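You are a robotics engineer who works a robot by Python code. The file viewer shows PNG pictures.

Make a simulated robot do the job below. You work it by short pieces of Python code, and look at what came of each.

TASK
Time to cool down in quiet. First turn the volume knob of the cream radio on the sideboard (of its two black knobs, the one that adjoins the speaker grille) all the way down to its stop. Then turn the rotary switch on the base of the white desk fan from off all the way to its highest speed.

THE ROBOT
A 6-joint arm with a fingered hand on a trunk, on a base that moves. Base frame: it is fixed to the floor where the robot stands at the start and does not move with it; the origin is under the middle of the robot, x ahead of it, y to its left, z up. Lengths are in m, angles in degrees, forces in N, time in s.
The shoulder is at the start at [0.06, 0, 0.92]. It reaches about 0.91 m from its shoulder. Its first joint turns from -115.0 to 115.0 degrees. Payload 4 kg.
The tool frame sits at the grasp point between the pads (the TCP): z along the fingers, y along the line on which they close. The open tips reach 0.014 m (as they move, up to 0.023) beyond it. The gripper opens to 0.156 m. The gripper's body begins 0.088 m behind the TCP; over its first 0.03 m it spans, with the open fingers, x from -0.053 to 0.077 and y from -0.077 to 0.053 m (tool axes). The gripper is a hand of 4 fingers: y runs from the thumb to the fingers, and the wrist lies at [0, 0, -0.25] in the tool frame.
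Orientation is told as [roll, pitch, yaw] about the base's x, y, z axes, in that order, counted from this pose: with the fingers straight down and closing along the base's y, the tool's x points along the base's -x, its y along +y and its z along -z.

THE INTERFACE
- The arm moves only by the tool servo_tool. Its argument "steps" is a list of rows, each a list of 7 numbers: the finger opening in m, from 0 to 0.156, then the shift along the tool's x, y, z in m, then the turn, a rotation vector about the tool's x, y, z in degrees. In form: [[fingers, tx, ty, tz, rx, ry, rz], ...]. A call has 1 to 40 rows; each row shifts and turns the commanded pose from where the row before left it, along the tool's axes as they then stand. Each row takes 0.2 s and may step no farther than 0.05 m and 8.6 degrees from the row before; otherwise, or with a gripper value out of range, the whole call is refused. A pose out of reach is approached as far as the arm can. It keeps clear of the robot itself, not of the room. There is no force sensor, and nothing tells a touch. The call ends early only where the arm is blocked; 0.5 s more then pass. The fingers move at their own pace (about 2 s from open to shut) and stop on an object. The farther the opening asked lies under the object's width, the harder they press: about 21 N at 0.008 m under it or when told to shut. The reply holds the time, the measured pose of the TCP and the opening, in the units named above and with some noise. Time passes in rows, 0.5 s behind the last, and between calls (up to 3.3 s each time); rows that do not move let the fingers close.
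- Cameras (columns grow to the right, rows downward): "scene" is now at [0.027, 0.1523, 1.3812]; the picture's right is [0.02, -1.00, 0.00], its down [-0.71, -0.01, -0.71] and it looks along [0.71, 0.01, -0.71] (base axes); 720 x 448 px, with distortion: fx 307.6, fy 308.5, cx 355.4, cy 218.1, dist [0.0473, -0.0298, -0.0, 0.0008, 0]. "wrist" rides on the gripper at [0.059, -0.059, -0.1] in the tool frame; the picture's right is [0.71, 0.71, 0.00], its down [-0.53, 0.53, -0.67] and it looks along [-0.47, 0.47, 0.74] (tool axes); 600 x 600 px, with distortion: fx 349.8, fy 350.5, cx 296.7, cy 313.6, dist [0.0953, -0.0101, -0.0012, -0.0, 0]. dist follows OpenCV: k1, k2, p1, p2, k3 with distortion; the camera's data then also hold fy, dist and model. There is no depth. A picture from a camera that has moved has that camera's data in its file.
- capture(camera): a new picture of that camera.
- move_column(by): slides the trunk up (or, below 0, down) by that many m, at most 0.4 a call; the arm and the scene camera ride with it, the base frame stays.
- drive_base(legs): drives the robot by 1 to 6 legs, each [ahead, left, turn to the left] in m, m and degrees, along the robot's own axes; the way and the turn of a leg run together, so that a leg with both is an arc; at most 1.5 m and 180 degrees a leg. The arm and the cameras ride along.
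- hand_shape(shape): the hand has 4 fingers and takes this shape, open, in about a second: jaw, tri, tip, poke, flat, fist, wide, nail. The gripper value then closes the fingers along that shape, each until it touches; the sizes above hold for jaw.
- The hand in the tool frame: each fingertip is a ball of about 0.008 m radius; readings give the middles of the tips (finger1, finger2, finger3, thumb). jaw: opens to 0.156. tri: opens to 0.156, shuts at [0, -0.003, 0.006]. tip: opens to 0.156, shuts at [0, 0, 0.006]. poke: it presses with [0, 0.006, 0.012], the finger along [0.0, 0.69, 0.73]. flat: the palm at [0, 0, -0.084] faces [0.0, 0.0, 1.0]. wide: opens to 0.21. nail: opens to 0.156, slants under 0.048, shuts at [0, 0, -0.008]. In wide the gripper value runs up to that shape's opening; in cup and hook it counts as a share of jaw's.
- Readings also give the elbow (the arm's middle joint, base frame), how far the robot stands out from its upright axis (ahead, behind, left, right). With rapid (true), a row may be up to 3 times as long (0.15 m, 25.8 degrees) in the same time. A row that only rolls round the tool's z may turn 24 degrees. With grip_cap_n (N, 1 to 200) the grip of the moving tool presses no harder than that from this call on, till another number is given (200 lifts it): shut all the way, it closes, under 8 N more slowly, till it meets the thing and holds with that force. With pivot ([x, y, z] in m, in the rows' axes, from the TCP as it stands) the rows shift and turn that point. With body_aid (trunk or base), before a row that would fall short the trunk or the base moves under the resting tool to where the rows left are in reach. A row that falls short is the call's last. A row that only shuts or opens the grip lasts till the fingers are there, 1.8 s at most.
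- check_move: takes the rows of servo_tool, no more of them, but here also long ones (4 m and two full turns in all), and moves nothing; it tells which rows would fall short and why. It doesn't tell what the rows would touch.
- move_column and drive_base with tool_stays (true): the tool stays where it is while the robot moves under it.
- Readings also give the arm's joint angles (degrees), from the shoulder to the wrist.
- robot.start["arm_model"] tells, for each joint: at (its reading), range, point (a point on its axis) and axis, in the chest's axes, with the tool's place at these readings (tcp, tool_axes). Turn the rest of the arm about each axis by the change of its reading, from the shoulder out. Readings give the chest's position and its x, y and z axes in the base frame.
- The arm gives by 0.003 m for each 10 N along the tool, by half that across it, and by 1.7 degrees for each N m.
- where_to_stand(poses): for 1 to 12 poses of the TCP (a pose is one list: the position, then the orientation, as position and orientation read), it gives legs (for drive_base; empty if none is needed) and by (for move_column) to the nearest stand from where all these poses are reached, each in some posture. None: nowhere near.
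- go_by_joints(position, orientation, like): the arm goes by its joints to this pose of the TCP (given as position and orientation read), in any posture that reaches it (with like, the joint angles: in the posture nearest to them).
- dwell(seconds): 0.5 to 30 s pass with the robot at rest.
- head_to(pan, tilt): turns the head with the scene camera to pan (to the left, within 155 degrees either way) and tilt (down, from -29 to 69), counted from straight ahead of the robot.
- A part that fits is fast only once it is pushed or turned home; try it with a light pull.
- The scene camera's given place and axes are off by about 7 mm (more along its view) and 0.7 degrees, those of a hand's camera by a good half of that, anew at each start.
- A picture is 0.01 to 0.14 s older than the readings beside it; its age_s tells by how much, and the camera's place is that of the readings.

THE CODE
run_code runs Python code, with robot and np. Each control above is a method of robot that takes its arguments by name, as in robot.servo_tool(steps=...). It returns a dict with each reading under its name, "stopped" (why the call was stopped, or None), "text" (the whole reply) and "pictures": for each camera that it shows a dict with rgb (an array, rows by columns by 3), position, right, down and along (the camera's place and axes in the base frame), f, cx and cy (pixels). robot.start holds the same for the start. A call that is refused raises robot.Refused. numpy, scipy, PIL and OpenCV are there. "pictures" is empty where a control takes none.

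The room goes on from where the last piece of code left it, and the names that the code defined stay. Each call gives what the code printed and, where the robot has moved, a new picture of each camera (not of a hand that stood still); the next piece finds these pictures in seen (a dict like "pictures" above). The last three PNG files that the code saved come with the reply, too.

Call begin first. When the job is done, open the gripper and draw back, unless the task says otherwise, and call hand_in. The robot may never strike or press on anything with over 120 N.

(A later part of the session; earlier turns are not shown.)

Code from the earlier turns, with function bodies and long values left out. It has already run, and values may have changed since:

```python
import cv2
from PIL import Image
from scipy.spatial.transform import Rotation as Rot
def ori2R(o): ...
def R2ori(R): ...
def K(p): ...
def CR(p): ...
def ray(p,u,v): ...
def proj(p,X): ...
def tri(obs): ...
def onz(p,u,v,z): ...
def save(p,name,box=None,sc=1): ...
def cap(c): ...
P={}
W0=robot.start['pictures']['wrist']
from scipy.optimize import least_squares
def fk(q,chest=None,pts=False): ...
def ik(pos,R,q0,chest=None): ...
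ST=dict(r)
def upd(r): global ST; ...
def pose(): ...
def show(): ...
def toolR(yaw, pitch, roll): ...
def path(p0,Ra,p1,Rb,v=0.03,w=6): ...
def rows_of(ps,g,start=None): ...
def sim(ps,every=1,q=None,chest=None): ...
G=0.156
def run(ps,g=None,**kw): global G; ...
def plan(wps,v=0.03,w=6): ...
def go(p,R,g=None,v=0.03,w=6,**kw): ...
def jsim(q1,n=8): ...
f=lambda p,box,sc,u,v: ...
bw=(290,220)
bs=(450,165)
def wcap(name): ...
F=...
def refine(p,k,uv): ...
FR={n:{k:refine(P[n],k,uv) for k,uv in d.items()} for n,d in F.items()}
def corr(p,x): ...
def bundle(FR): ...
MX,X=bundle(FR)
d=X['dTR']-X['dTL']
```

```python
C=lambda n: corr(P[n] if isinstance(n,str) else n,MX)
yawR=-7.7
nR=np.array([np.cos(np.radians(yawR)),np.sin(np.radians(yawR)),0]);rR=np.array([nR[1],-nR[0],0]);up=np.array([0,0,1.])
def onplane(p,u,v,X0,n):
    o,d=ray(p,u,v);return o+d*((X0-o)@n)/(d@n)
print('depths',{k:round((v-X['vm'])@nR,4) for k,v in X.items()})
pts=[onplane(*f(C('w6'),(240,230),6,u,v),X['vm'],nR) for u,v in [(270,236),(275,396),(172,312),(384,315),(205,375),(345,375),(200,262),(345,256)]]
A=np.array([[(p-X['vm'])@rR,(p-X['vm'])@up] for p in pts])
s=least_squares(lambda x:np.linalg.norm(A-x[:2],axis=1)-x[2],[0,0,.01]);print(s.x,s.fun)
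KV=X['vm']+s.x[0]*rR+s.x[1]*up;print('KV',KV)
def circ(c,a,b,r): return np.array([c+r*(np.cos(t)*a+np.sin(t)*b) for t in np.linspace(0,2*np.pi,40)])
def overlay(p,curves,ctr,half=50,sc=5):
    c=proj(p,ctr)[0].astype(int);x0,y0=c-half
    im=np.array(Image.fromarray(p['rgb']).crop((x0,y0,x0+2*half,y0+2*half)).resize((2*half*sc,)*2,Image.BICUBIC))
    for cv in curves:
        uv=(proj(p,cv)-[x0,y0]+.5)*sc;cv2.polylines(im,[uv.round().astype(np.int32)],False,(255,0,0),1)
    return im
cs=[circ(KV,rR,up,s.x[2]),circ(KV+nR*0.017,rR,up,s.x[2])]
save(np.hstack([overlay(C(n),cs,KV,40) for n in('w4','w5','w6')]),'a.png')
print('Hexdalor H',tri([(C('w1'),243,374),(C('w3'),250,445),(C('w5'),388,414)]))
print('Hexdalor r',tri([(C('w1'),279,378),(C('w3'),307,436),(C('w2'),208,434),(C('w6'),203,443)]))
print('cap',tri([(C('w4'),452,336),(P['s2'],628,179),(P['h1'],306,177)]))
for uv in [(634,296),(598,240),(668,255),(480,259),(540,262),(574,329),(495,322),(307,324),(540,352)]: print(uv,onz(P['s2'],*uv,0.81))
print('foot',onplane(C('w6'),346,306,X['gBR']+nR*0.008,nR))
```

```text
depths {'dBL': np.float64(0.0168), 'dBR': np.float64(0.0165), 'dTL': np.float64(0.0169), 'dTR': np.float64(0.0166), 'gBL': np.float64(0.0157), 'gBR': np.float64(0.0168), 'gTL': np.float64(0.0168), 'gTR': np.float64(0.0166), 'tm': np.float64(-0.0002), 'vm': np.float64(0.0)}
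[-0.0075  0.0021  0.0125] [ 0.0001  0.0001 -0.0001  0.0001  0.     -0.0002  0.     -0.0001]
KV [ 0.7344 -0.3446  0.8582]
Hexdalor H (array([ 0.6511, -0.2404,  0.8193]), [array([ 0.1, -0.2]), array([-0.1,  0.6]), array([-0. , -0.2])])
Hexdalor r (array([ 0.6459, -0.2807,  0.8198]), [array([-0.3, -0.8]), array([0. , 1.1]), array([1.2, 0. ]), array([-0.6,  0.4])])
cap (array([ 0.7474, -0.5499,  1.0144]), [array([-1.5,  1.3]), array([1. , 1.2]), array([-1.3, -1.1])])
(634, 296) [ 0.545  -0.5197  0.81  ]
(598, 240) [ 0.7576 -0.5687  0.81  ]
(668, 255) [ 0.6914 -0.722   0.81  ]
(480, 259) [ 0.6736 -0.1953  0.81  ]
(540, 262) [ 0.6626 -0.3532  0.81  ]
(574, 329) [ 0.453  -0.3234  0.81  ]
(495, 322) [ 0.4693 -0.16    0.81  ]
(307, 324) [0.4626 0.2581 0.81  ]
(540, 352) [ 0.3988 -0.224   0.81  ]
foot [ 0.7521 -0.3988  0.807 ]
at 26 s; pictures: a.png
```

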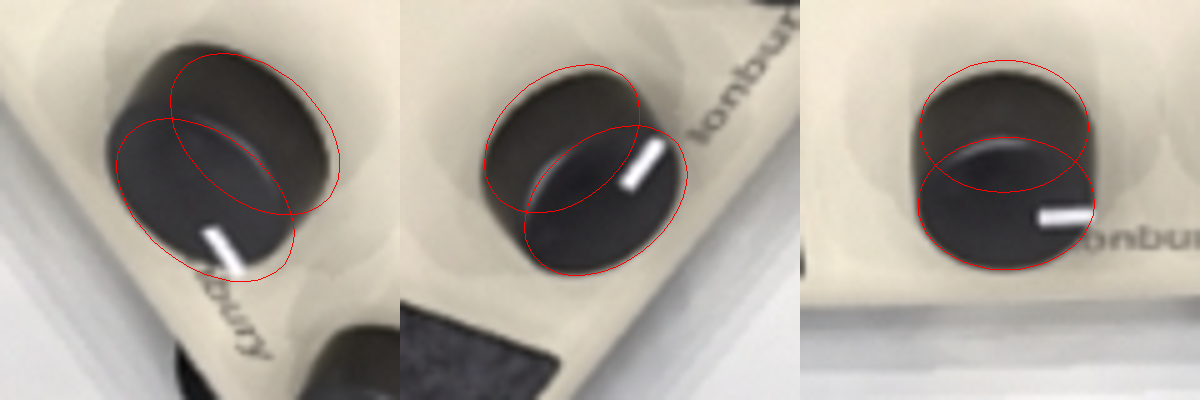

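```python
KV=KV+np.array([0,0.0004,0])
go((0.55,-0.28,1.06),toolR(0,15,0))
go((0.52,0.0,1.12),toolR(50,15,0))
upd(robot.head_to(pan=-25,tilt=32))
ims=[]
def hold(g,n=1,**kw):
    global G
    G=g;return upd(robot.servo_tool(steps=[[g,0,0,0,0,0,0]]*n,**kw))
for sh in('tip','tri','jaw'):
    upd(robot.hand_shape(shape=sh));print(sh,ST['fingertips'])
    hold(0.04,3);print(ST['width'],ST['fingertips'])
    P['sh'+sh]=cap('scene');P['shw'+sh]=cap('wrist')
    ims.append(P['sh'+sh]['rgb'][100:400,200:560])
save(np.hstack(ims),'a.png',None,1.8)
save(np.hstack([P['shw'+s]['rgb'] for s in('tip','tri','jaw')]),'b.png')
```

```text
{'time_s': 27.4, 'position': [0.5508, -0.2798, 1.0583], 'orientation': [-68.9, 42.9, 104.4], 'width': 0.156, 'joint angles': [48.3, 0.4, 0.0, 112.9, 91.2, 45.9, 27.2], 'chest position': [0.0006, -0.0009, 0.9195], 'robot x, y, heading': [0.0019, 0.0006, -0.0]}
{'time_s': 29.8, 'position': [0.5196, 0.0006, 1.1224], 'orientation': [-69.1, 43.3, 154.6], 'width': 0.156, 'joint angles': [31.3, -5.7, 0.0, 109.1, 77.1, 78.3, 33.9], 'chest position': [0.0005, -0.0007, 0.9195], 'robot x, y, heading': [0.0019, 0.0006, -0.0]}
tip [[0.1138, 0.0001, -0.0113], [0.0, 0.0856, 0.0061], [-0.1142, -0.0001, -0.011], [0.0001, -0.0864, 0.0057]]
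0.0395 [[0.1138, 0.0001, -0.0113], [-0.0007, 0.0274, 0.0053], [-0.1142, -0.0001, -0.011], [-0.0004, -0.0278, 0.0054]]
tri [[0.0869, 0.0, 0.0056], [-0.0003, 0.084, 0.0073], [-0.0864, 0.0005, 0.0045], [-0.0003, -0.0851, 0.0072]]
0.0397 [[0.0269, 0.0002, 0.0064], [-0.0002, 0.0267, 0.0057], [-0.0271, -0.0002, 0.0065], [-0.0007, -0.0288, 0.0063]]
jaw [[0.084, 0.0001, 0.0067], [0.0, 0.0839, 0.0078], [-0.0845, 0.0001, 0.0062], [-0.0003, -0.0853, 0.0068]]
0.0404 [[0.0277, 0.0008, 0.0059], [-0.0001, 0.028, 0.0068], [-0.0281, 0.0005, 0.0058], [-0.0001, -0.0284, 0.006]]
at 43 s; pictures: scene, wrist, a.png, b.png
```

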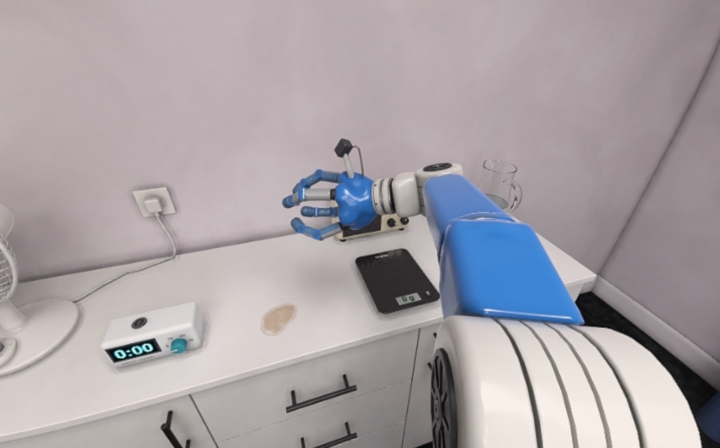

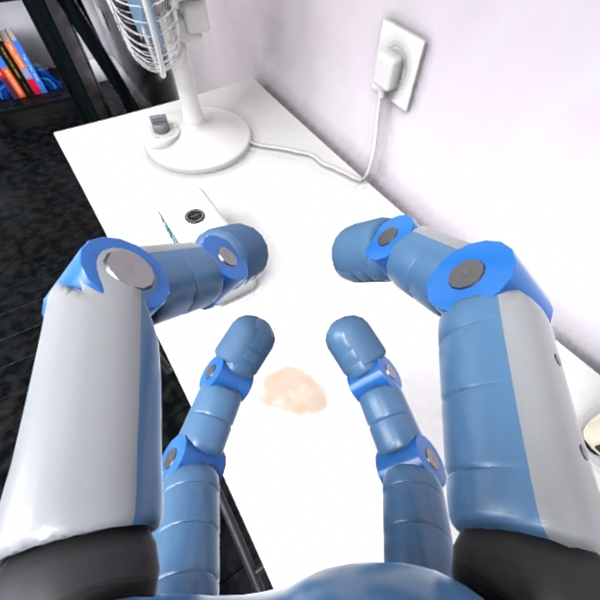

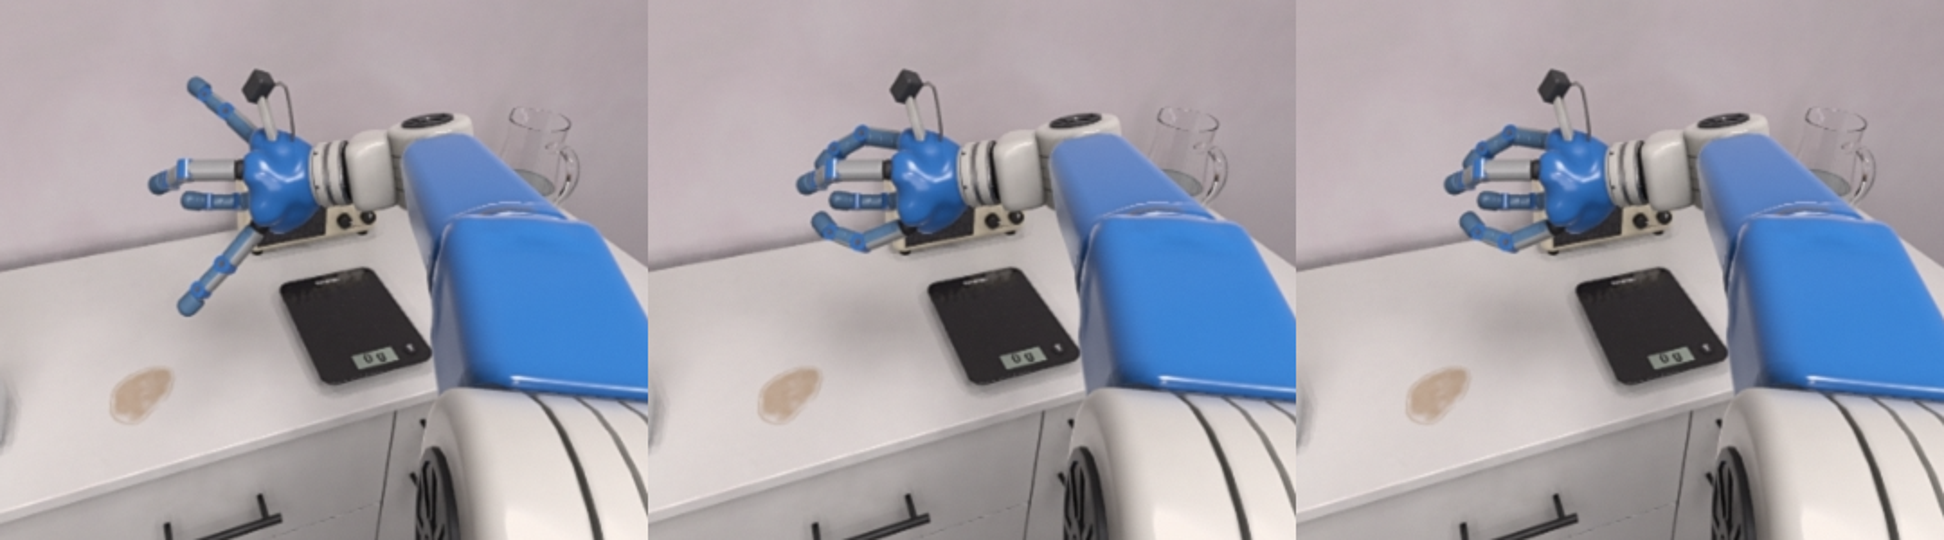

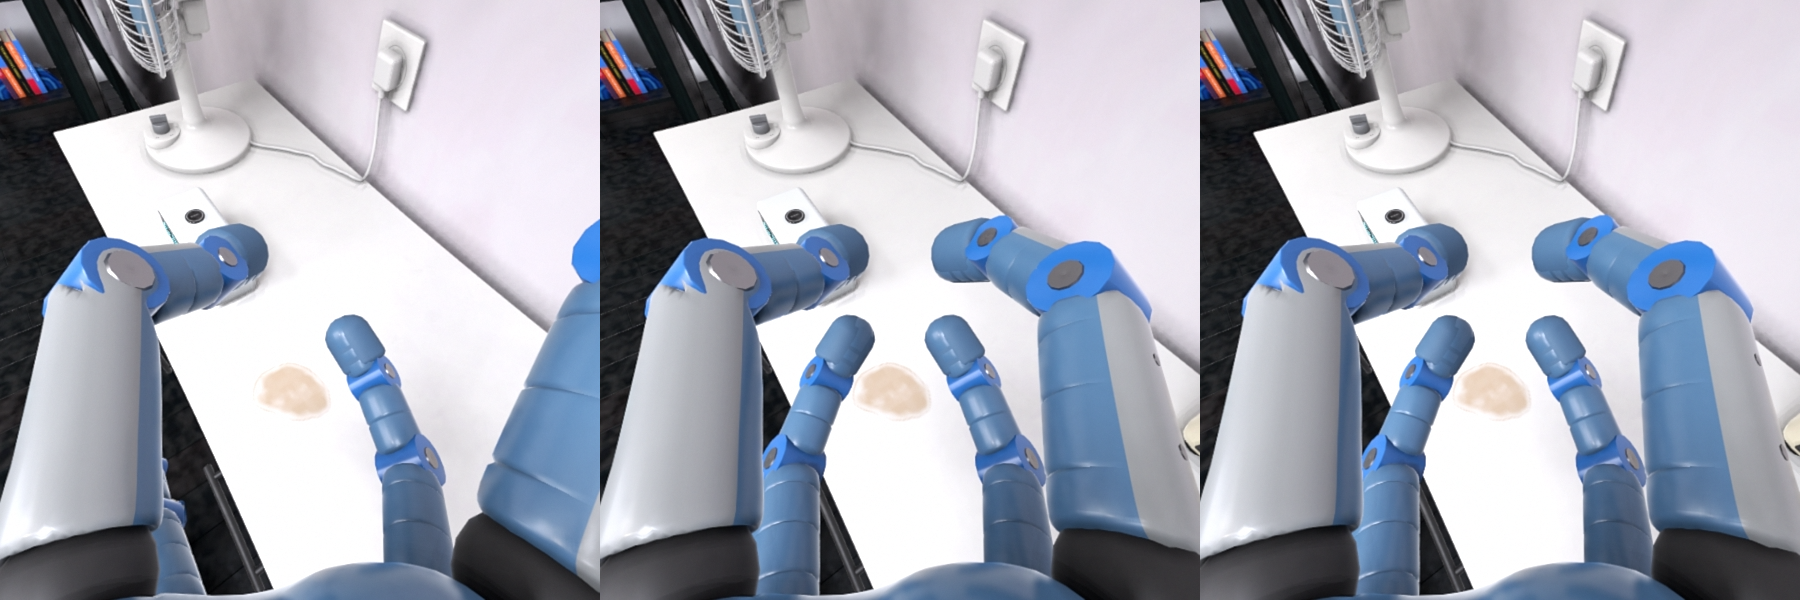

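```python
p=C('shwjaw');tp,tR=pose()
def toolpt(p,u,v,ax,val):
    o,d=ray(p,u,v);o=tR.T@(o-tp);d=tR.T@d;return o+d*(val-o[ax])/d[ax]
print('f1 mid joint',toolpt(p,466,273,1,-0.008),'dist joint',toolpt(p,388,236,1,-0.007),'outer',toolpt(p,535,275,1,0))
print('thumb mid joint',toolpt(p,128,268,0,0.008),'dist',toolpt(p,227,257,0,0.007))
print('f2 mid',toolpt(p,432,458,0,0.008),toolpt(p,391,373,0,0.007))
print('f3 mid',toolpt(p,170,458,1,-0.008),toolpt(p,210,372,1,-0.007))
im=p['rgb'].copy()
for t in ST['fingertips']:
    Xw=tp+tR@np.array(t);uv=proj(p,Xw)[0];rr=0.008/np.linalg.norm(Xw-p['position'])*350
    cv2.circle(im,tuple(uv.round().astype(int)),int(round(rr)),(255,0,0),1)
save(im,'a.png',(150,180,450,420),3)
print('corner',tri([(C(W0),377,431),(C('shwjaw'),53,132)]))
print('stain',tri([(C('shwjaw'),293,390),(P['shjaw'],279,319),(P['s2'],388,290)]))
print('fan knob',tri([(C(W0),258,452),(C('shwjaw'),160,124),(P['s2'],186,241)]))
print('foot',tri([(C('w6'),346,302),(C('w4'),187,250),(C('w5'),450,168),(C('w3'),386,308)]))
save(P['w6'],'b.png',(300,270,400,330),8)
```

```text
f1 mid joint [ 0.0543 -0.008  -0.0395] dist joint [ 0.0424 -0.007  -0.0087] outer [ 0.0631  0.     -0.0412]
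thumb mid joint [ 0.008  -0.0561 -0.0392] dist [ 0.007  -0.0362 -0.0123]
f2 mid [ 0.008   0.0567 -0.0391] [ 0.007   0.0454 -0.0084]
f3 mid [-0.0547 -0.008  -0.0394] [-0.043  -0.007  -0.0089]
corner (array([0.5578, 0.8259, 0.7864]), [array([0.4, 1.9]), array([0.8, 2. ])])
stain (array([0.5721, 0.0682, 0.7962]), [array([0.7, 4.7]), array([-2.1, -1. ]), array([-0.3,  0.2])])
fan knob (array([0.7099, 0.6312, 0.8432]), [array([-3.3,  0.7]), array([-0.1,  1.3]), array([-2.3,  0.6])])
foot (array([ 0.7651, -0.402 ,  0.7998]), [array([-1.1, -1. ]), array([-0.6,  1. ]), array([1. , 0.1]), array([ 0.1, -0.6])])
at 43 s; pictures: a.png, b.png
```

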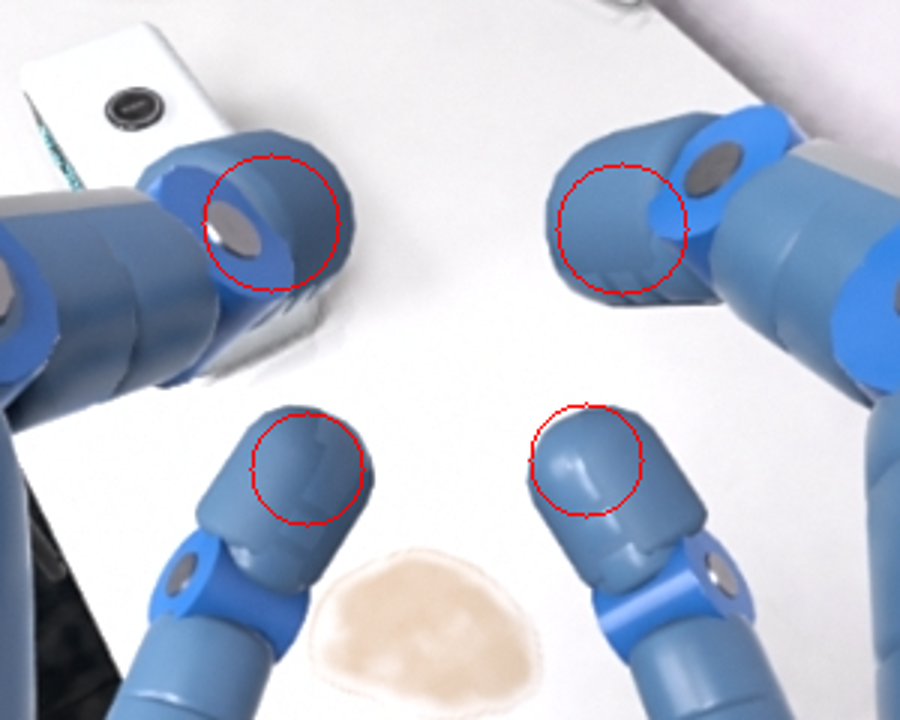

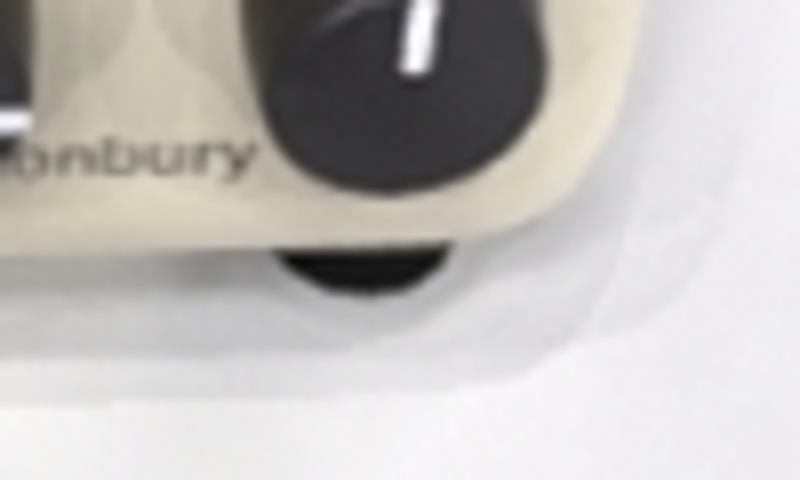

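```python
sc=[onz(C('w3'),u,v,0.8195) for u,v in [(200,427),(350,406),(375,408),(392,420),(402,440)]]+[onz(C('w1'),u,v,0.8195) for u,v in [(200,358),(315,367),(331,374),(335,385),(327,560)]]+[onz(C('w6'),u,v,0.8195) for u,v in [(280,413),(300,419),(310,435),(317,565)]]
print(np.array(sc))
KT=KV+rR*0.044
print('tuning',onplane(*f(C('w6'),(240,230),6,663,306),X['vm'],nR),KT)
def handpts(g):
    rt=g/2+0.008;out=[]
    for a in range(4):
        e=np.array([np.cos(a*np.pi/2),np.sin(a*np.pi/2),0]);z=np.array([0,0,1.])
        J=[e*rt+z*.006,e*(rt+.0155)-z*.008,e*(0.055-(0.028-rt)*.4)-z*.039,e*.041-z*.09,e*.04-z*.125]
        for i,rad in enumerate([.009,.009,.0095,.012]):
            for t in np.linspace(0,1,8): out.append((*(J[i]+(J[i+1]-J[i])*t),rad))
    for zz in np.linspace(-.12,-.2,6): out.append((0,0,zz,.043))
    out.append((0,0,-.25,.06))
    return np.array(out)
def dcyl(Pn,c,n,r,L):
    d=Pn-c;a=d@n;rad=np.linalg.norm(d-np.outer(a,n),axis=1)
    return np.hypot(np.maximum(rad-r,0),np.maximum(np.maximum(-a,a-L),0))
sC=np.array([0.6565,-0.3225]);ang=np.radians(-7)
def dscale(Pn):
    a=np.array([np.cos(ang),np.sin(ang)]);b=np.array([-a[1],a[0]]);d=Pn[:,:2]-sC
    u=d@a+0.02;v=-(d@b)+0.02
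    h=np.maximum(np.hypot(np.maximum(u,0),np.maximum(v,0))-0.02,0)
    return np.hypot(h,np.maximum(Pn[:,2]-0.8205,0))
def knobpose(pitch,dyaw,th,depth,roll0=0):
    # th: turn about the knob's axis, + = clockwise; depth: of the tips' centre behind the knob's face
    R=Rot.from_rotvec(nR*np.radians(th)).as_matrix()@toolR(yawR+dyaw,pitch,roll0)
    return KV+nR*depth-R[:,2]*0.006,R
def clear(p,R,g):
    H=handpts(g);W=H[:,:3]@R.T+p;rad=H[:,3]
    return dict(table=(W[:,2]-rad-0.80).min(),scale=(dscale(W)-rad).min(),tune=(dcyl(W,KT,nR,.0132,.017)-rad).min(),face=(0.0165-(W-KV)@nR-rad).min())
for pitch,dy in[(10,0),(12,0),(12,4),(14,0),(14,-4)]:
    for th in(20,15,10,-10,-15,-20):
        p_,R_=knobpose(pitch,dy,th,0.004)
        tips=np.array([[.021,0,.006],[0,.021,.006],[-.021,0,.006],[0,-.021,.006]])@R_.T+p_
        print(pitch,dy,th,{k:round(v*1e3,1) for k,v in clear(p_,R_,0.033).items()},((tips-KV)@nR*1e3).round(1))
```

```text
[[ 0.6742 -0.208   0.8195]
 [ 0.6606 -0.3192  0.8195]
 [ 0.6542 -0.3368  0.8195]
 [ 0.6423 -0.3449  0.8195]
 [ 0.6271 -0.345   0.8195]
 [ 0.6731 -0.1883  0.8195]
 [ 0.6595 -0.322   0.8195]
 [ 0.65   -0.3396  0.8195]
 [ 0.6358 -0.343   0.8195]
 [ 0.4825 -0.3233  0.8195]
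 [ 0.6567 -0.3281  0.8195]
 [ 0.6506 -0.3399  0.8195]
 [ 0.6396 -0.344   0.8195]
 [ 0.579  -0.3349  0.8195]]
tuning [ 0.7283 -0.3898  0.8585] [ 0.7285 -0.3878  0.8582]
10 0 20 {'table': np.float64(8.0), 'scale': np.float64(18.0), 'tune': np.float64(-2.2), 'face': np.float64(0.5)} [6.6 1.4 1.4 6.6]
10 0 15 {'table': np.float64(10.4), 'scale': np.float64(18.0), 'tune': np.float64(0.9), 'face': np.float64(0.5)} [6.6 1.4 1.4 6.6]
10 0 10 {'table': np.float64(13.0), 'scale': np.float64(15.4), 'tune': np.float64(3.8), 'face': np.float64(0.5)} [6.6 1.4 1.4 6.6]
10 0 -10 {'table': np.float64(13.0), 'scale': np.float64(4.6), 'tune': np.float64(4.0), 'face': np.float64(0.5)} [6.6 1.4 1.4 6.6]
10 0 -15 {'table': np.float64(10.4), 'scale': np.float64(2.5), 'tune': np.float64(1.9), 'face': np.float64(0.5)} [6.6 1.4 1.4 6.6]
10 0 -20 {'table': np.float64(8.0), 'scale': np.float64(1.0), 'tune': np.float64(-0.1), 'face': np.float64(0.5)} [6.6 1.4 1.4 6.6]
12 0 20 {'table': np.float64(9.7), 'scale': np.float64(22.3), 'tune': np.float64(-2.2), 'face': np.float64(-0.1)} [7.1 0.9 0.9 7.1]
12 0 15 {'table': np.float64(12.1), 'scale': np.float64(20.7), 'tune': np.float64(0.9), 'face': np.float64(-0.1)} [7.1 0.9 0.9 7.1]
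12 0 10 {'table': np.float64(14.8), 'scale': np.float64(17.7), 'tune': np.float64(3.9), 'face': np.float64(-0.1)} [7.1 0.9 0.9 7.1]
12 0 -10 {'table': np.float64(14.8), 'scale': np.float64(6.9), 'tune': np.float64(4.1), 'face': np.float64(-0.1)} [7.1 0.9 0.9 7.1]
12 0 -15 {'table': np.float64(12.1), 'scale': np.float64(4.6), 'tune': np.float64(2.0), 'face': np.float64(-0.1)} [7.1 0.9 0.9 7.1]
12 0 -20 {'table': np.float64(9.7), 'scale': np.float64(2.7), 'tune': np.float64(0.1), 'face': np.float64(-0.1)} [7.1 0.9 0.9 7.1]
12 4 20 {'table': np.float64(8.5), 'scale': np.float64(21.4), 'tune': np.float64(-2.5), 'face': np.float64(-1.3)} [ 8.1  2.  -0.1  6. ]
12 4 15 {'table': np.float64(11.2), 'scale': np.float64(18.6), 'tune': np.float64(0.7), 'face': np.float64(-1.3)} [ 8.1  2.  -0.1  6. ]
12 4 10 {'table': np.float64(14.2), 'scale': np.float64(16.0), 'tune': np.float64(3.8), 'face': np.float64(-1.3)} [ 8.1  2.  -0.1  6. ]
12 4 -10 {'table': np.float64(15.5), 'scale': np.float64(7.4), 'tune': np.float64(3.0), 'face': np.float64(-1.3)} [ 8.1  2.  -0.1  6. ]
12 4 -15 {'table': np.float64(13.1), 'scale': np.float64(5.7), 'tune': np.float64(0.8), 'face': np.float64(-1.3)} [ 8.1  2.  -0.1  6. ]
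12 4 -20 {'table': np.float64(10.9), 'scale': np.float64(4.3), 'tune': np.float64(-1.1), 'face': np.float64(-1.3)} [ 8.1  2.  -0.1  6. ]
14 0 20 {'table': np.float64(11.4), 'scale': np.float64(25.8), 'tune': np.float64(-2.2), 'face': np.float64(-0.7)} [7.6 0.4 0.4 7.6]
14 0 15 {'table': np.float64(13.9), 'scale': np.float64(22.7), 'tune': np.float64(1.0), 'face': np.float64(-0.7)} [7.6 0.4 0.4 7.6]
14 0 10 {'table': np.float64(16.6), 'scale': np.float64(19.7), 'tune': np.float64(4.0), 'face': np.float64(-0.7)} [7.6 0.4 0.4 7.6]
14 0 -10 {'table': np.float64(16.6), 'scale': np.float64(9.3), 'tune': np.float64(4.2), 'face': np.float64(-0.7)} [7.6 0.4 0.4 7.6]
14 0 -15 {'table': np.float64(13.9), 'scale': np.float64(6.9), 'tune': np.float64(2.2), 'face': np.float64(-0.7)} [7.6 0.4 0.4 7.6]
14 0 -20 {'table': np.float64(11.4), 'scale': np.float64(4.8), 'tune': np.float64(0.4), 'face': np.float64(-0.7)} [7.6 0.4 0.4 7.6]
14 -4 20 {'table': np.float64(12.7), 'scale': np.float64(27.3), 'tune': np.float64(-1.8), 'face': np.float64(-1.9)} [ 6.5 -0.6  1.5  8.6]
14 -4 15 {'table': np.float64(14.8), 'scale': np.float64(24.9), 'tune': np.float64(1.2), 'face': np.float64(-1.9)} [ 6.5 -0.6  1.5  8.6]
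14 -4 10 {'table': np.float64(17.3), 'scale': np.float64(21.6), 'tune': np.float64(4.0), 'face': np.float64(-1.9)} [ 6.5 -0.6  1.5  8.6]
14 -4 -10 {'table': np.float64(16.0), 'scale': np.float64(9.2), 'tune': np.float64(5.3), 'face': np.float64(-1.9)} [ 6.5 -0.6  1.5  8.6]
14 -4 -15 {'table': np.float64(12.9), 'scale': np.float64(6.5), 'tune': np.float64(3.4), 'face': np.float64(-1.9)} [ 6.5 -0.6  1.5  8.6]
14 -4 -20 {'table': np.float64(10.2), 'scale': np.float64(4.0), 'tune': np.float64(1.6), 'face': np.float64(-1.9)} [ 6.5 -0.6  1.5  8.6]
at 43 s; pictures: none, as the robot has not moved
```

```python
KT=np.array([0.7283,-0.3895,0.8584])
PIT,DY=12,-1.5
p0,Rk=knobpose(PIT,DY,0,0.0035)
for b,u in[(0.03,0.018),(0.02,0.01),(0.012,0.004),(0.006,0.001),(0,0)]:
    print(b,u,{k:round(float(v)*1e3,1) for k,v in clear(p0-nR*b+up*u,Rk,0.036).items()})
ps=plan([((0.55,-0.28,1.04),toolR(0,15,0)),(p0-nR*0.06+up*0.07,Rk)])
sim(ps,4)
run(ps,0.036);show()
go(p0-nR*0.03+up*0.018,Rk,v=0.012)
upd(robot.head_to(pan=-33,tilt=33))
def kview(name=None,half=130,sc=3):
    p=cap('wrist')
    if name:P[name]=p
    cs=[circ(KV,rR,up,.0128),circ(KT,rR,up,.0128),np.array([X[k] for k in('dTL','dTR','dBR','dBL','dTL')])]
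    return overlay(C(p),cs,KV+rR*0.01+up*0.01,half,sc)
save(kview('w7'),'a.png')
```

```text
0.03 0.018 {'table': 38.6, 'scale': 18.2, 'tune': 24.9, 'face': 29.7}
0.02 0.01 {'table': 30.6, 'scale': 13.7, 'tune': 16.9, 'face': 19.7}
0.012 0.004 {'table': 24.6, 'scale': 11.0, 'tune': 12.8, 'face': 11.7}
0.006 0.001 {'table': 21.6, 'scale': 10.5, 'tune': 10.8, 'face': 5.7}
0 0 {'table': 20.6, 'scale': 12.0, 'tune': 10.2, 'face': -0.3}
0 [ 0.523 -0.028  1.114] [ 34.3  -5.8   0.  110.5  77.9  76.2  33. ] 0.0
4 [ 0.535 -0.14   1.081] [ 43.4  -4.8   0.  114.9  82.4  65.1  29.3] 0.0
8 [ 0.547 -0.252  1.048] [ 48.   -0.2   0.  115.6  91.2  50.5  24.2] 0.0
12 [ 0.611 -0.308  0.985] [ 43.   14.4   0.  110.  111.5  40.5   7. ] 0.0
15 [ 0.673 -0.336  0.929] [ 38.6  28.6   0.  100.7 128.2  37.7  -6.5] 0.0
{'time_s': 46.5, 'position': [0.6719, -0.3329, 0.9283], 'orientation': [-73.2, 43.7, 92.6], 'width': 0.0353, 'joint angles': [38.6, 28.6, 0.0, 101.0, 128.5, 37.8, -6.8], 'chest position': [-0.0009, 0.0004, 0.9202], 'robot x, y, heading': [0.0019, 0.0006, -0.0]}
{'time_s': 48.0, 'position': [0.7035, -0.3404, 0.8783], 'orientation': [-73.0, 43.8, 92.6], 'width': 0.0353, 'joint angles': [37.0, 38.3, 0.0, 94.5, 133.6, 39.0, -12.0], 'chest position': [-0.0006, 0.0003, 0.9202], 'robot x, y, heading': [0.0019, 0.0006, -0.0]}
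at 49 s; pictures: scene, wrist, a.png
```

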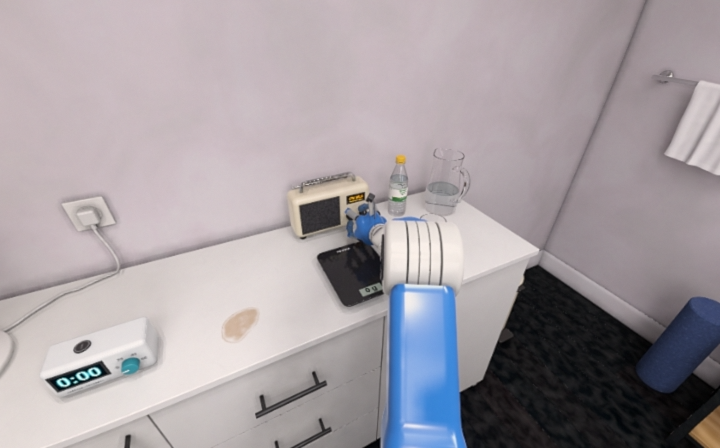

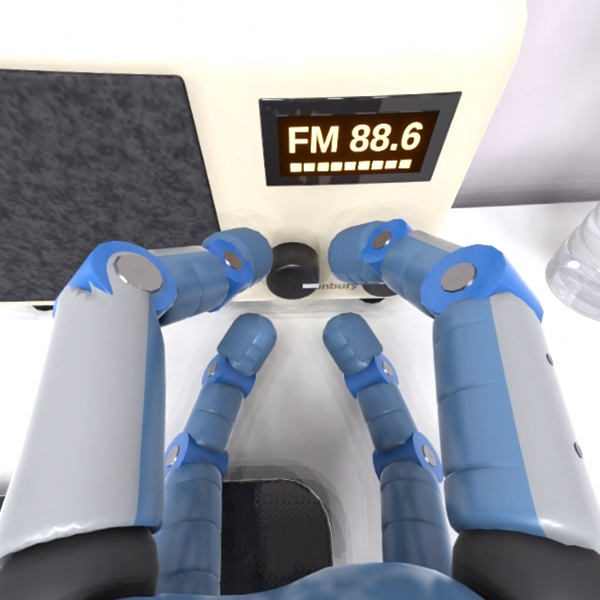

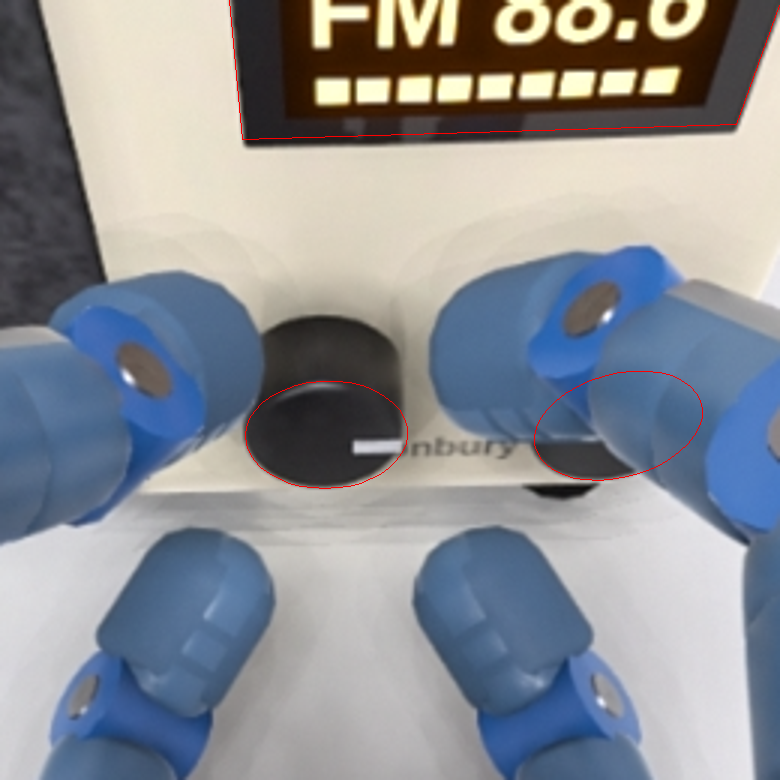

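```python
def rel():
    p,R=pose();t=np.array(ST['fingertips'])@R.T+p-KV
    c=p+R[:,2]*.006-KV
    print('centre r,u,d mm',(np.array([c@rR,c@up,c@nR])*1e3).round(1),'w',ST['width'],'tips',(np.c_[t@rR,t@up,t@nR]*1e3).round(1).tolist())
go(p0-nR*0.012+up*0.004,Rk,v=0.008);rel()
a=kview('w8')
go(p0-nR*0.003,Rk,v=0.004);rel()
b=kview('w9')
save(np.hstack([a,b]),'a.png')
```

```text
{'time_s': 50.1, 'position': [0.7189, -0.3445, 0.8625], 'orientation': [-73.7, 43.9, 92.4], 'width': 0.0353, 'joint angles': [36.1, 42.2, 0.0, 90.7, 135.1, 38.9, -13.3], 'chest position': [-0.0001, -0.0003, 0.9208], 'robot x, y, heading': [0.0019, 0.0006, -0.0]}
centre r,u,d mm [ 2.5  3.1 -9.5] w 0.0353 tips [[20.8, 20.6, -5.7], [21.1, -14.3, -14.1], [-15.8, -15.2, -11.9], [-16.1, 21.1, -5.0]]
{'time_s': 51.1, 'position': [0.7297, -0.3421, 0.8603], 'orientation': [-73.1, 43.7, 92.7], 'width': 0.0353, 'joint angles': [35.3, 43.6, 0.0, 88.4, 134.8, 37.5, -12.3], 'chest position': [-0.0, -0.0003, 0.9208], 'robot x, y, heading': [0.0019, 0.0006, -0.0]}
centre r,u,d mm [-1.3  0.9  0.9] w 0.0353 tips [[17.1, 18.3, 4.8], [17.2, -16.6, -3.9], [-19.6, -17.4, -1.6], [-19.9, 18.8, 5.6]]
at 51 s; pictures: scene, wrist, a.png
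```

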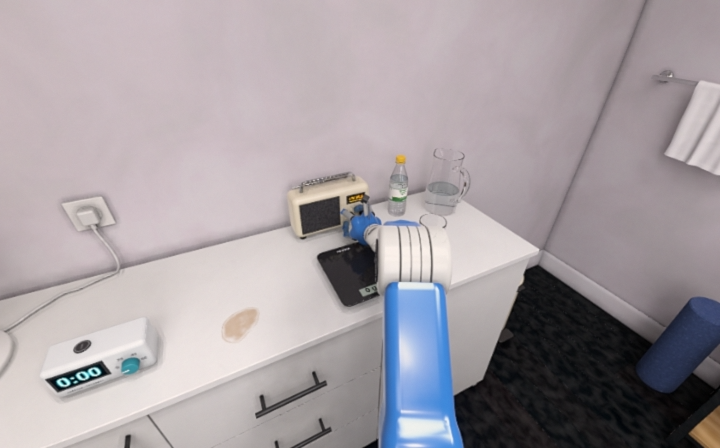

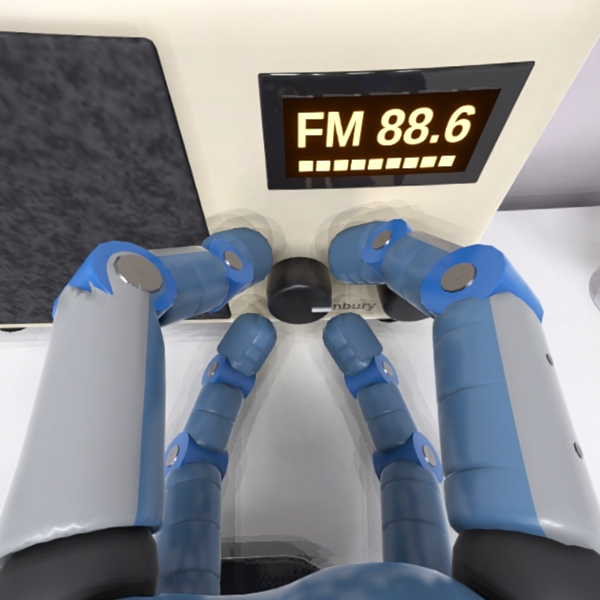

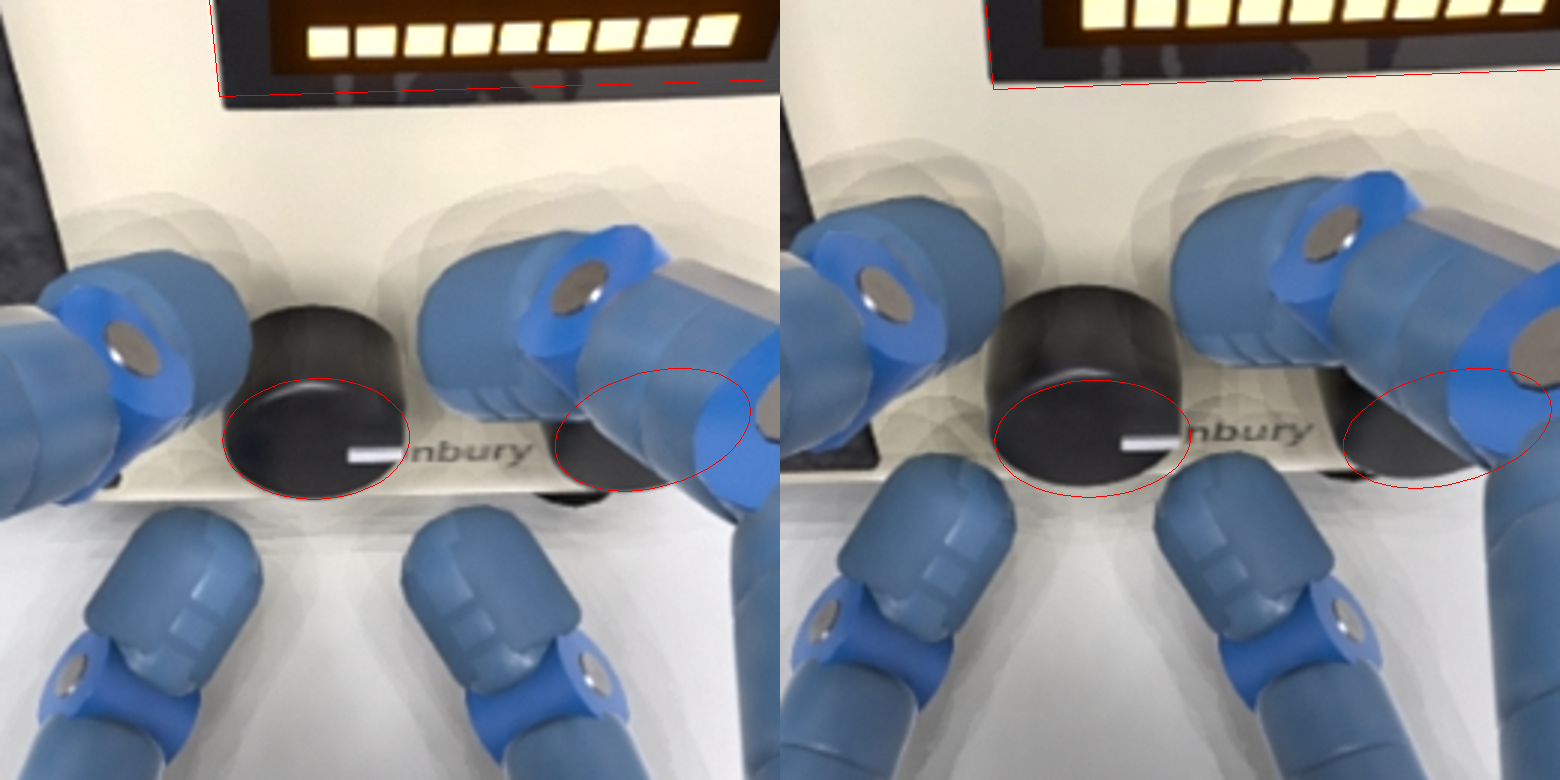

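```python
def fix(verbose=True):
    r=robot.capture(camera='wrist');p=r['pictures']['wrist']
    if 'position' in r: upd(r)
    q=C(p);g=cv2.cvtColor(p['rgb'],cv2.COLOR_RGB2GRAY);obs={}
    for k in('dTL','dTR','dBL','dBR'):
        uv=proj(q,X[k])[0]
        if not(10<uv[0]<590 and 10<uv[1]<590): continue
        c=cv2.cornerSubPix(g,np.array([[uv]],np.float32),(9,9),(-1,-1),(3,40,0.01))
        c=cv2.cornerSubPix(g,c,(4,4),(-1,-1),(3,40,0.01))[0,0]
        if np.linalg.norm(c-uv)<12 and np.linalg.norm(c-uv)>1e-3: obs[k]=c
    def res(x):
        qq=corr(q,x);return np.r_[x[:3]/1.5,x[3:]/0.15,np.ravel([(proj(qq,X[k])[0]-c)/0.7 for k,c in obs.items()])]
    s=least_squares(res,np.zeros(6),loss='soft_l1');q2=corr(q,s.x)
    Rc=CR(q2)@CR(q).T;tp,tR=pose()
    tp2=q2['position']+Rc@(tp-q['position']);tR2=Rc@tR
    c=tp2+tR2[:,2]*.006-KV;off=np.array([c@rR,c@up,c@nR])
    # pointer
    an=np.arange(-180,180,1.);val=[]
    for a in an:
        e=np.sin(np.radians(a))*rR+np.cos(np.radians(a))*up
        uv=proj(q2,np.array([KV+e*t for t in(.005,.0065,.008,.0095)]))
        val.append(np.mean([cv2.getRectSubPix(g,(1,1),tuple(map(float,w)))[0,0] for w in uv]))
    val=np.array(val);m=val>(val.max()+np.median(val))/2
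    pa=np.degrees(np.angle(np.sum(val[m]*np.exp(1j*np.radians(an[m])))))
    if verbose: print('n',len(obs),'corr',s.x.round(2),'res',np.abs(s.fun[6:]).max().round(1),'centre r,u,d',(off*1e3).round(1),'pointer',pa.round(1),val.max().round(),'w',ST['width'])
    cs=[circ(KV,rR,up,.0125),np.array([X[k] for k in('dTL','dTR','dBR','dBL','dTL')])]
    return dict(p=tp2,R=tR2,off=off,pa=pa,im=overlay(q2,cs,KV+rR*0.01+up*0.01,130,3),pic=p)
for i in range(3): fx=fix();rel()
save(fx['im'],'a.png')
```

```text
n 4 corr [ 0.24  0.68  0.65  0.03  0.04 -0.01] res 1.1 centre r,u,d [-1.  -0.   0.8] pointer 103.5 220.0 w 0.0353
centre r,u,d mm [-1.3  0.9  0.9] w 0.0353 tips [[17.1, 18.3, 4.8], [17.2, -16.6, -3.9], [-19.6, -17.4, -1.6], [-19.9, 18.8, 5.6]]
n 4 corr [ 0.24  0.69  0.64  0.03  0.04 -0.01] res 1.1 centre r,u,d [-1.  -0.   0.8] pointer 103.6 234.0 w 0.0353
centre r,u,d mm [-1.3  0.9  0.9] w 0.0353 tips [[17.1, 18.3, 4.8], [17.2, -16.6, -3.9], [-19.6, -17.4, -1.6], [-19.9, 18.8, 5.6]]
n 4 corr [ 0.24  0.69  0.63  0.03  0.03 -0.01] res 1.1 centre r,u,d [-1.  -0.   0.8] pointer 103.6 235.0 w 0.0353
centre r,u,d mm [-1.3  0.9  0.9] w 0.0353 tips [[17.1, 18.3, 4.8], [17.2, -16.6, -3.9], [-19.6, -17.4, -1.6], [-19.9, 18.8, 5.6]]
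at 51 s; pictures: a.png
```

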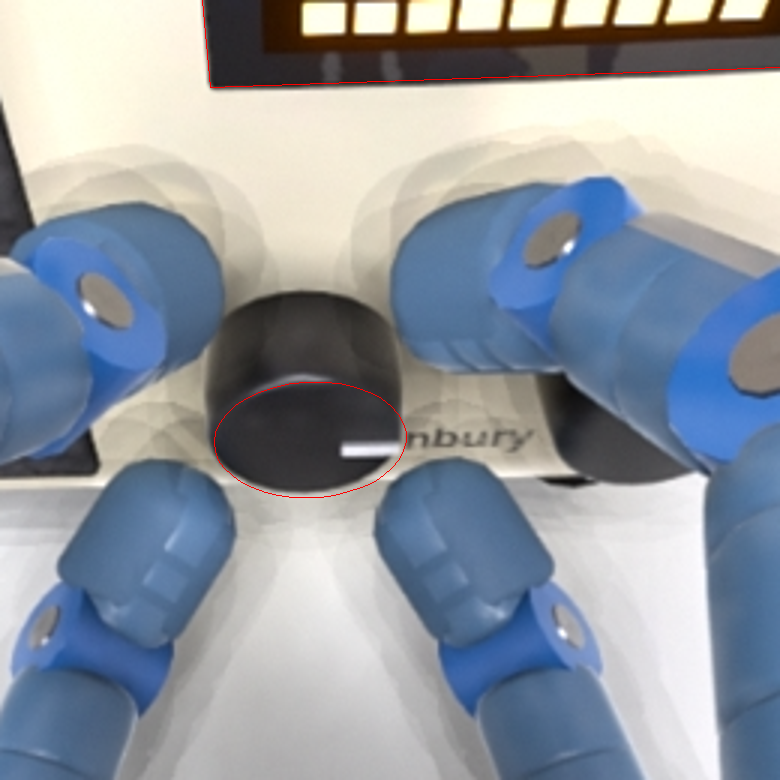

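```python
CMD=(fx['p'],fx['R'])
def cmove(ps,g,**kw):
    global CMD,G
    G=g;rows=rows_of(ps,g,CMD);r=upd(robot.servo_tool(steps=rows,**kw));CMD=ps[-1]
    if r['stopped']: print(r['text'])
    return r
DEP=0.0035
def kp(th,dep=None):
    p,R=knobpose(PIT,DY,th,DEP if dep is None else dep);return p+up*0.0003-rR*0.0003,R
def arc(a,b,step=4,dep=None):
    n=int(np.ceil(abs(b-a)/step));return [kp(t,dep) for t in np.linspace(a,b,n+1)[1:]]
cmove([kp(0,0.002),kp(0)]+arc(0,11),0.032)
fx=fix();rel();a=fx['im']
save(a,'a.png')
```

```text
n 3 corr [-0.22 -0.61 -1.08  0.03  0.03 -0.06] res 0.8 centre r,u,d [-0.2  1.1  2.1] pointer 101.1 224.0 w 0.0311
centre r,u,d mm [-0.3 -0.1  2.2] w 0.0311 tips [[18.6, 12.5, 6.1], [12.2, -19.5, -1.9], [-20.7, -13.3, 0.3], [-13.7, 18.5, 6.2]]
at 52 s; pictures: scene, wrist, a.png
```

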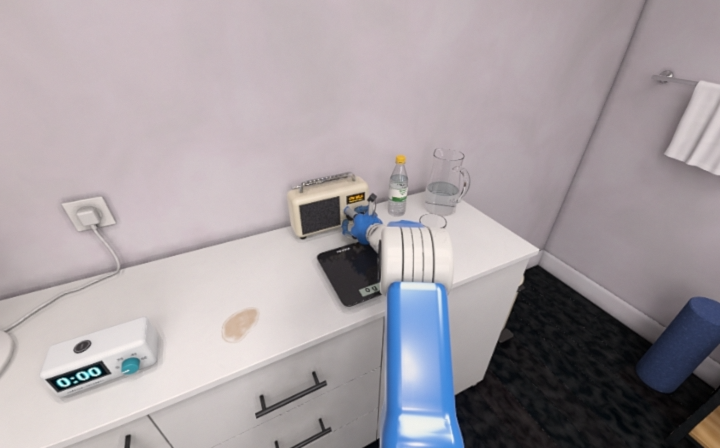

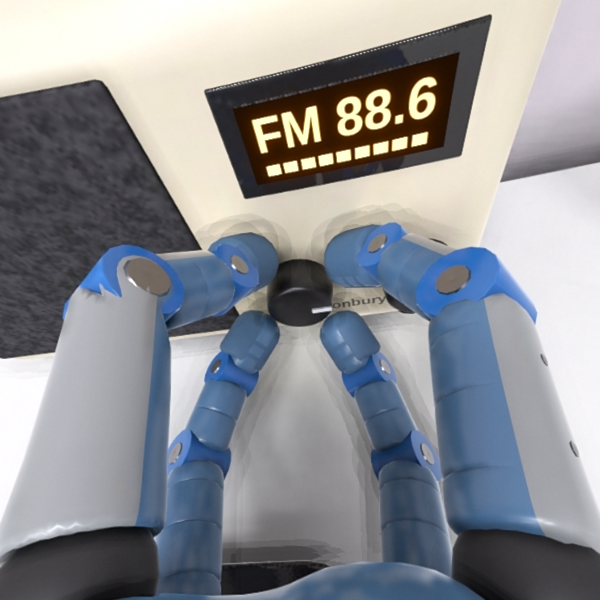

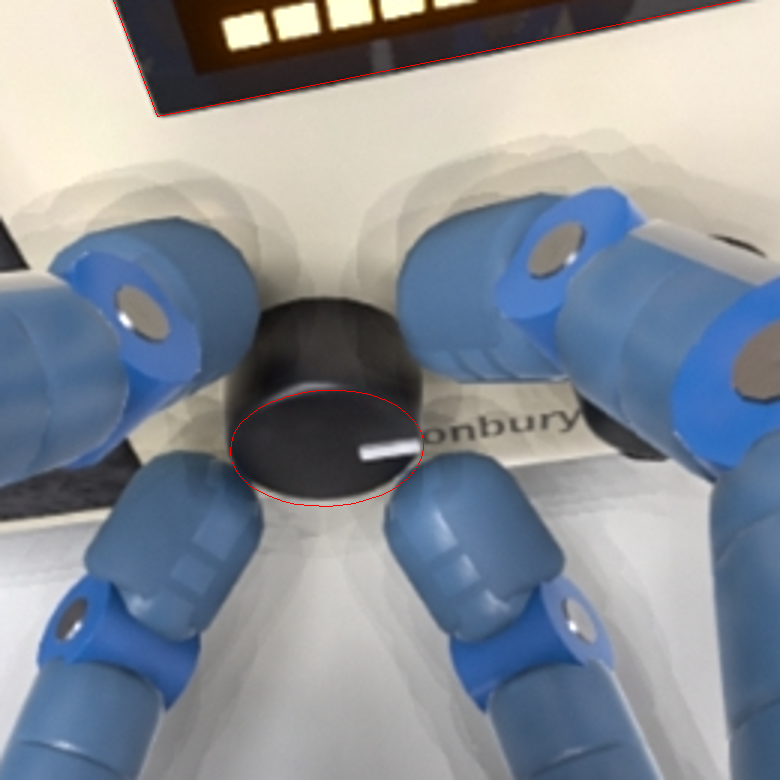

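```python
DEP=0.0046
cmove([kp(11)],0.032)
hold(0.018,3,grip_cap_n=8)
fx=fix();rel();a=fx['im']
cmove(arc(11,-13,3),0.018)
fx=fix();rel();b=fx['im']
save(np.hstack([a,b]),'a.png')
```

```text
n 4 corr [-0.86  1.92 -1.9   0.05 -0.04  0.01] res 1.5 centre r,u,d [-0.3  1.   2.3] pointer 106.9 213.0 w 0.0256
centre r,u,d mm [0.6 0.4 4.8] w 0.0256 tips [[13.5, 10.0, 6.2], [11.9, -16.0, 1.5], [-17.5, -11.5, 2.8], [-9.2, 15.4, 7.2]]
n 4 corr [-0.48 -0.32 -1.85  0.06  0.09 -0.02] res 1.3 centre r,u,d [-1.1  2.2  3.5] pointer 79.5 187.0 w 0.0256
centre r,u,d mm [-0.5  0.5  4.2] w 0.0256 tips [[7.5, 14.5, 5.5], [16.4, -10.0, 0.8], [-12.3, -17.6, 2.3], [-15.5, 10.3, 6.7]]
at 57 s; pictures: scene, wrist, a.png
```

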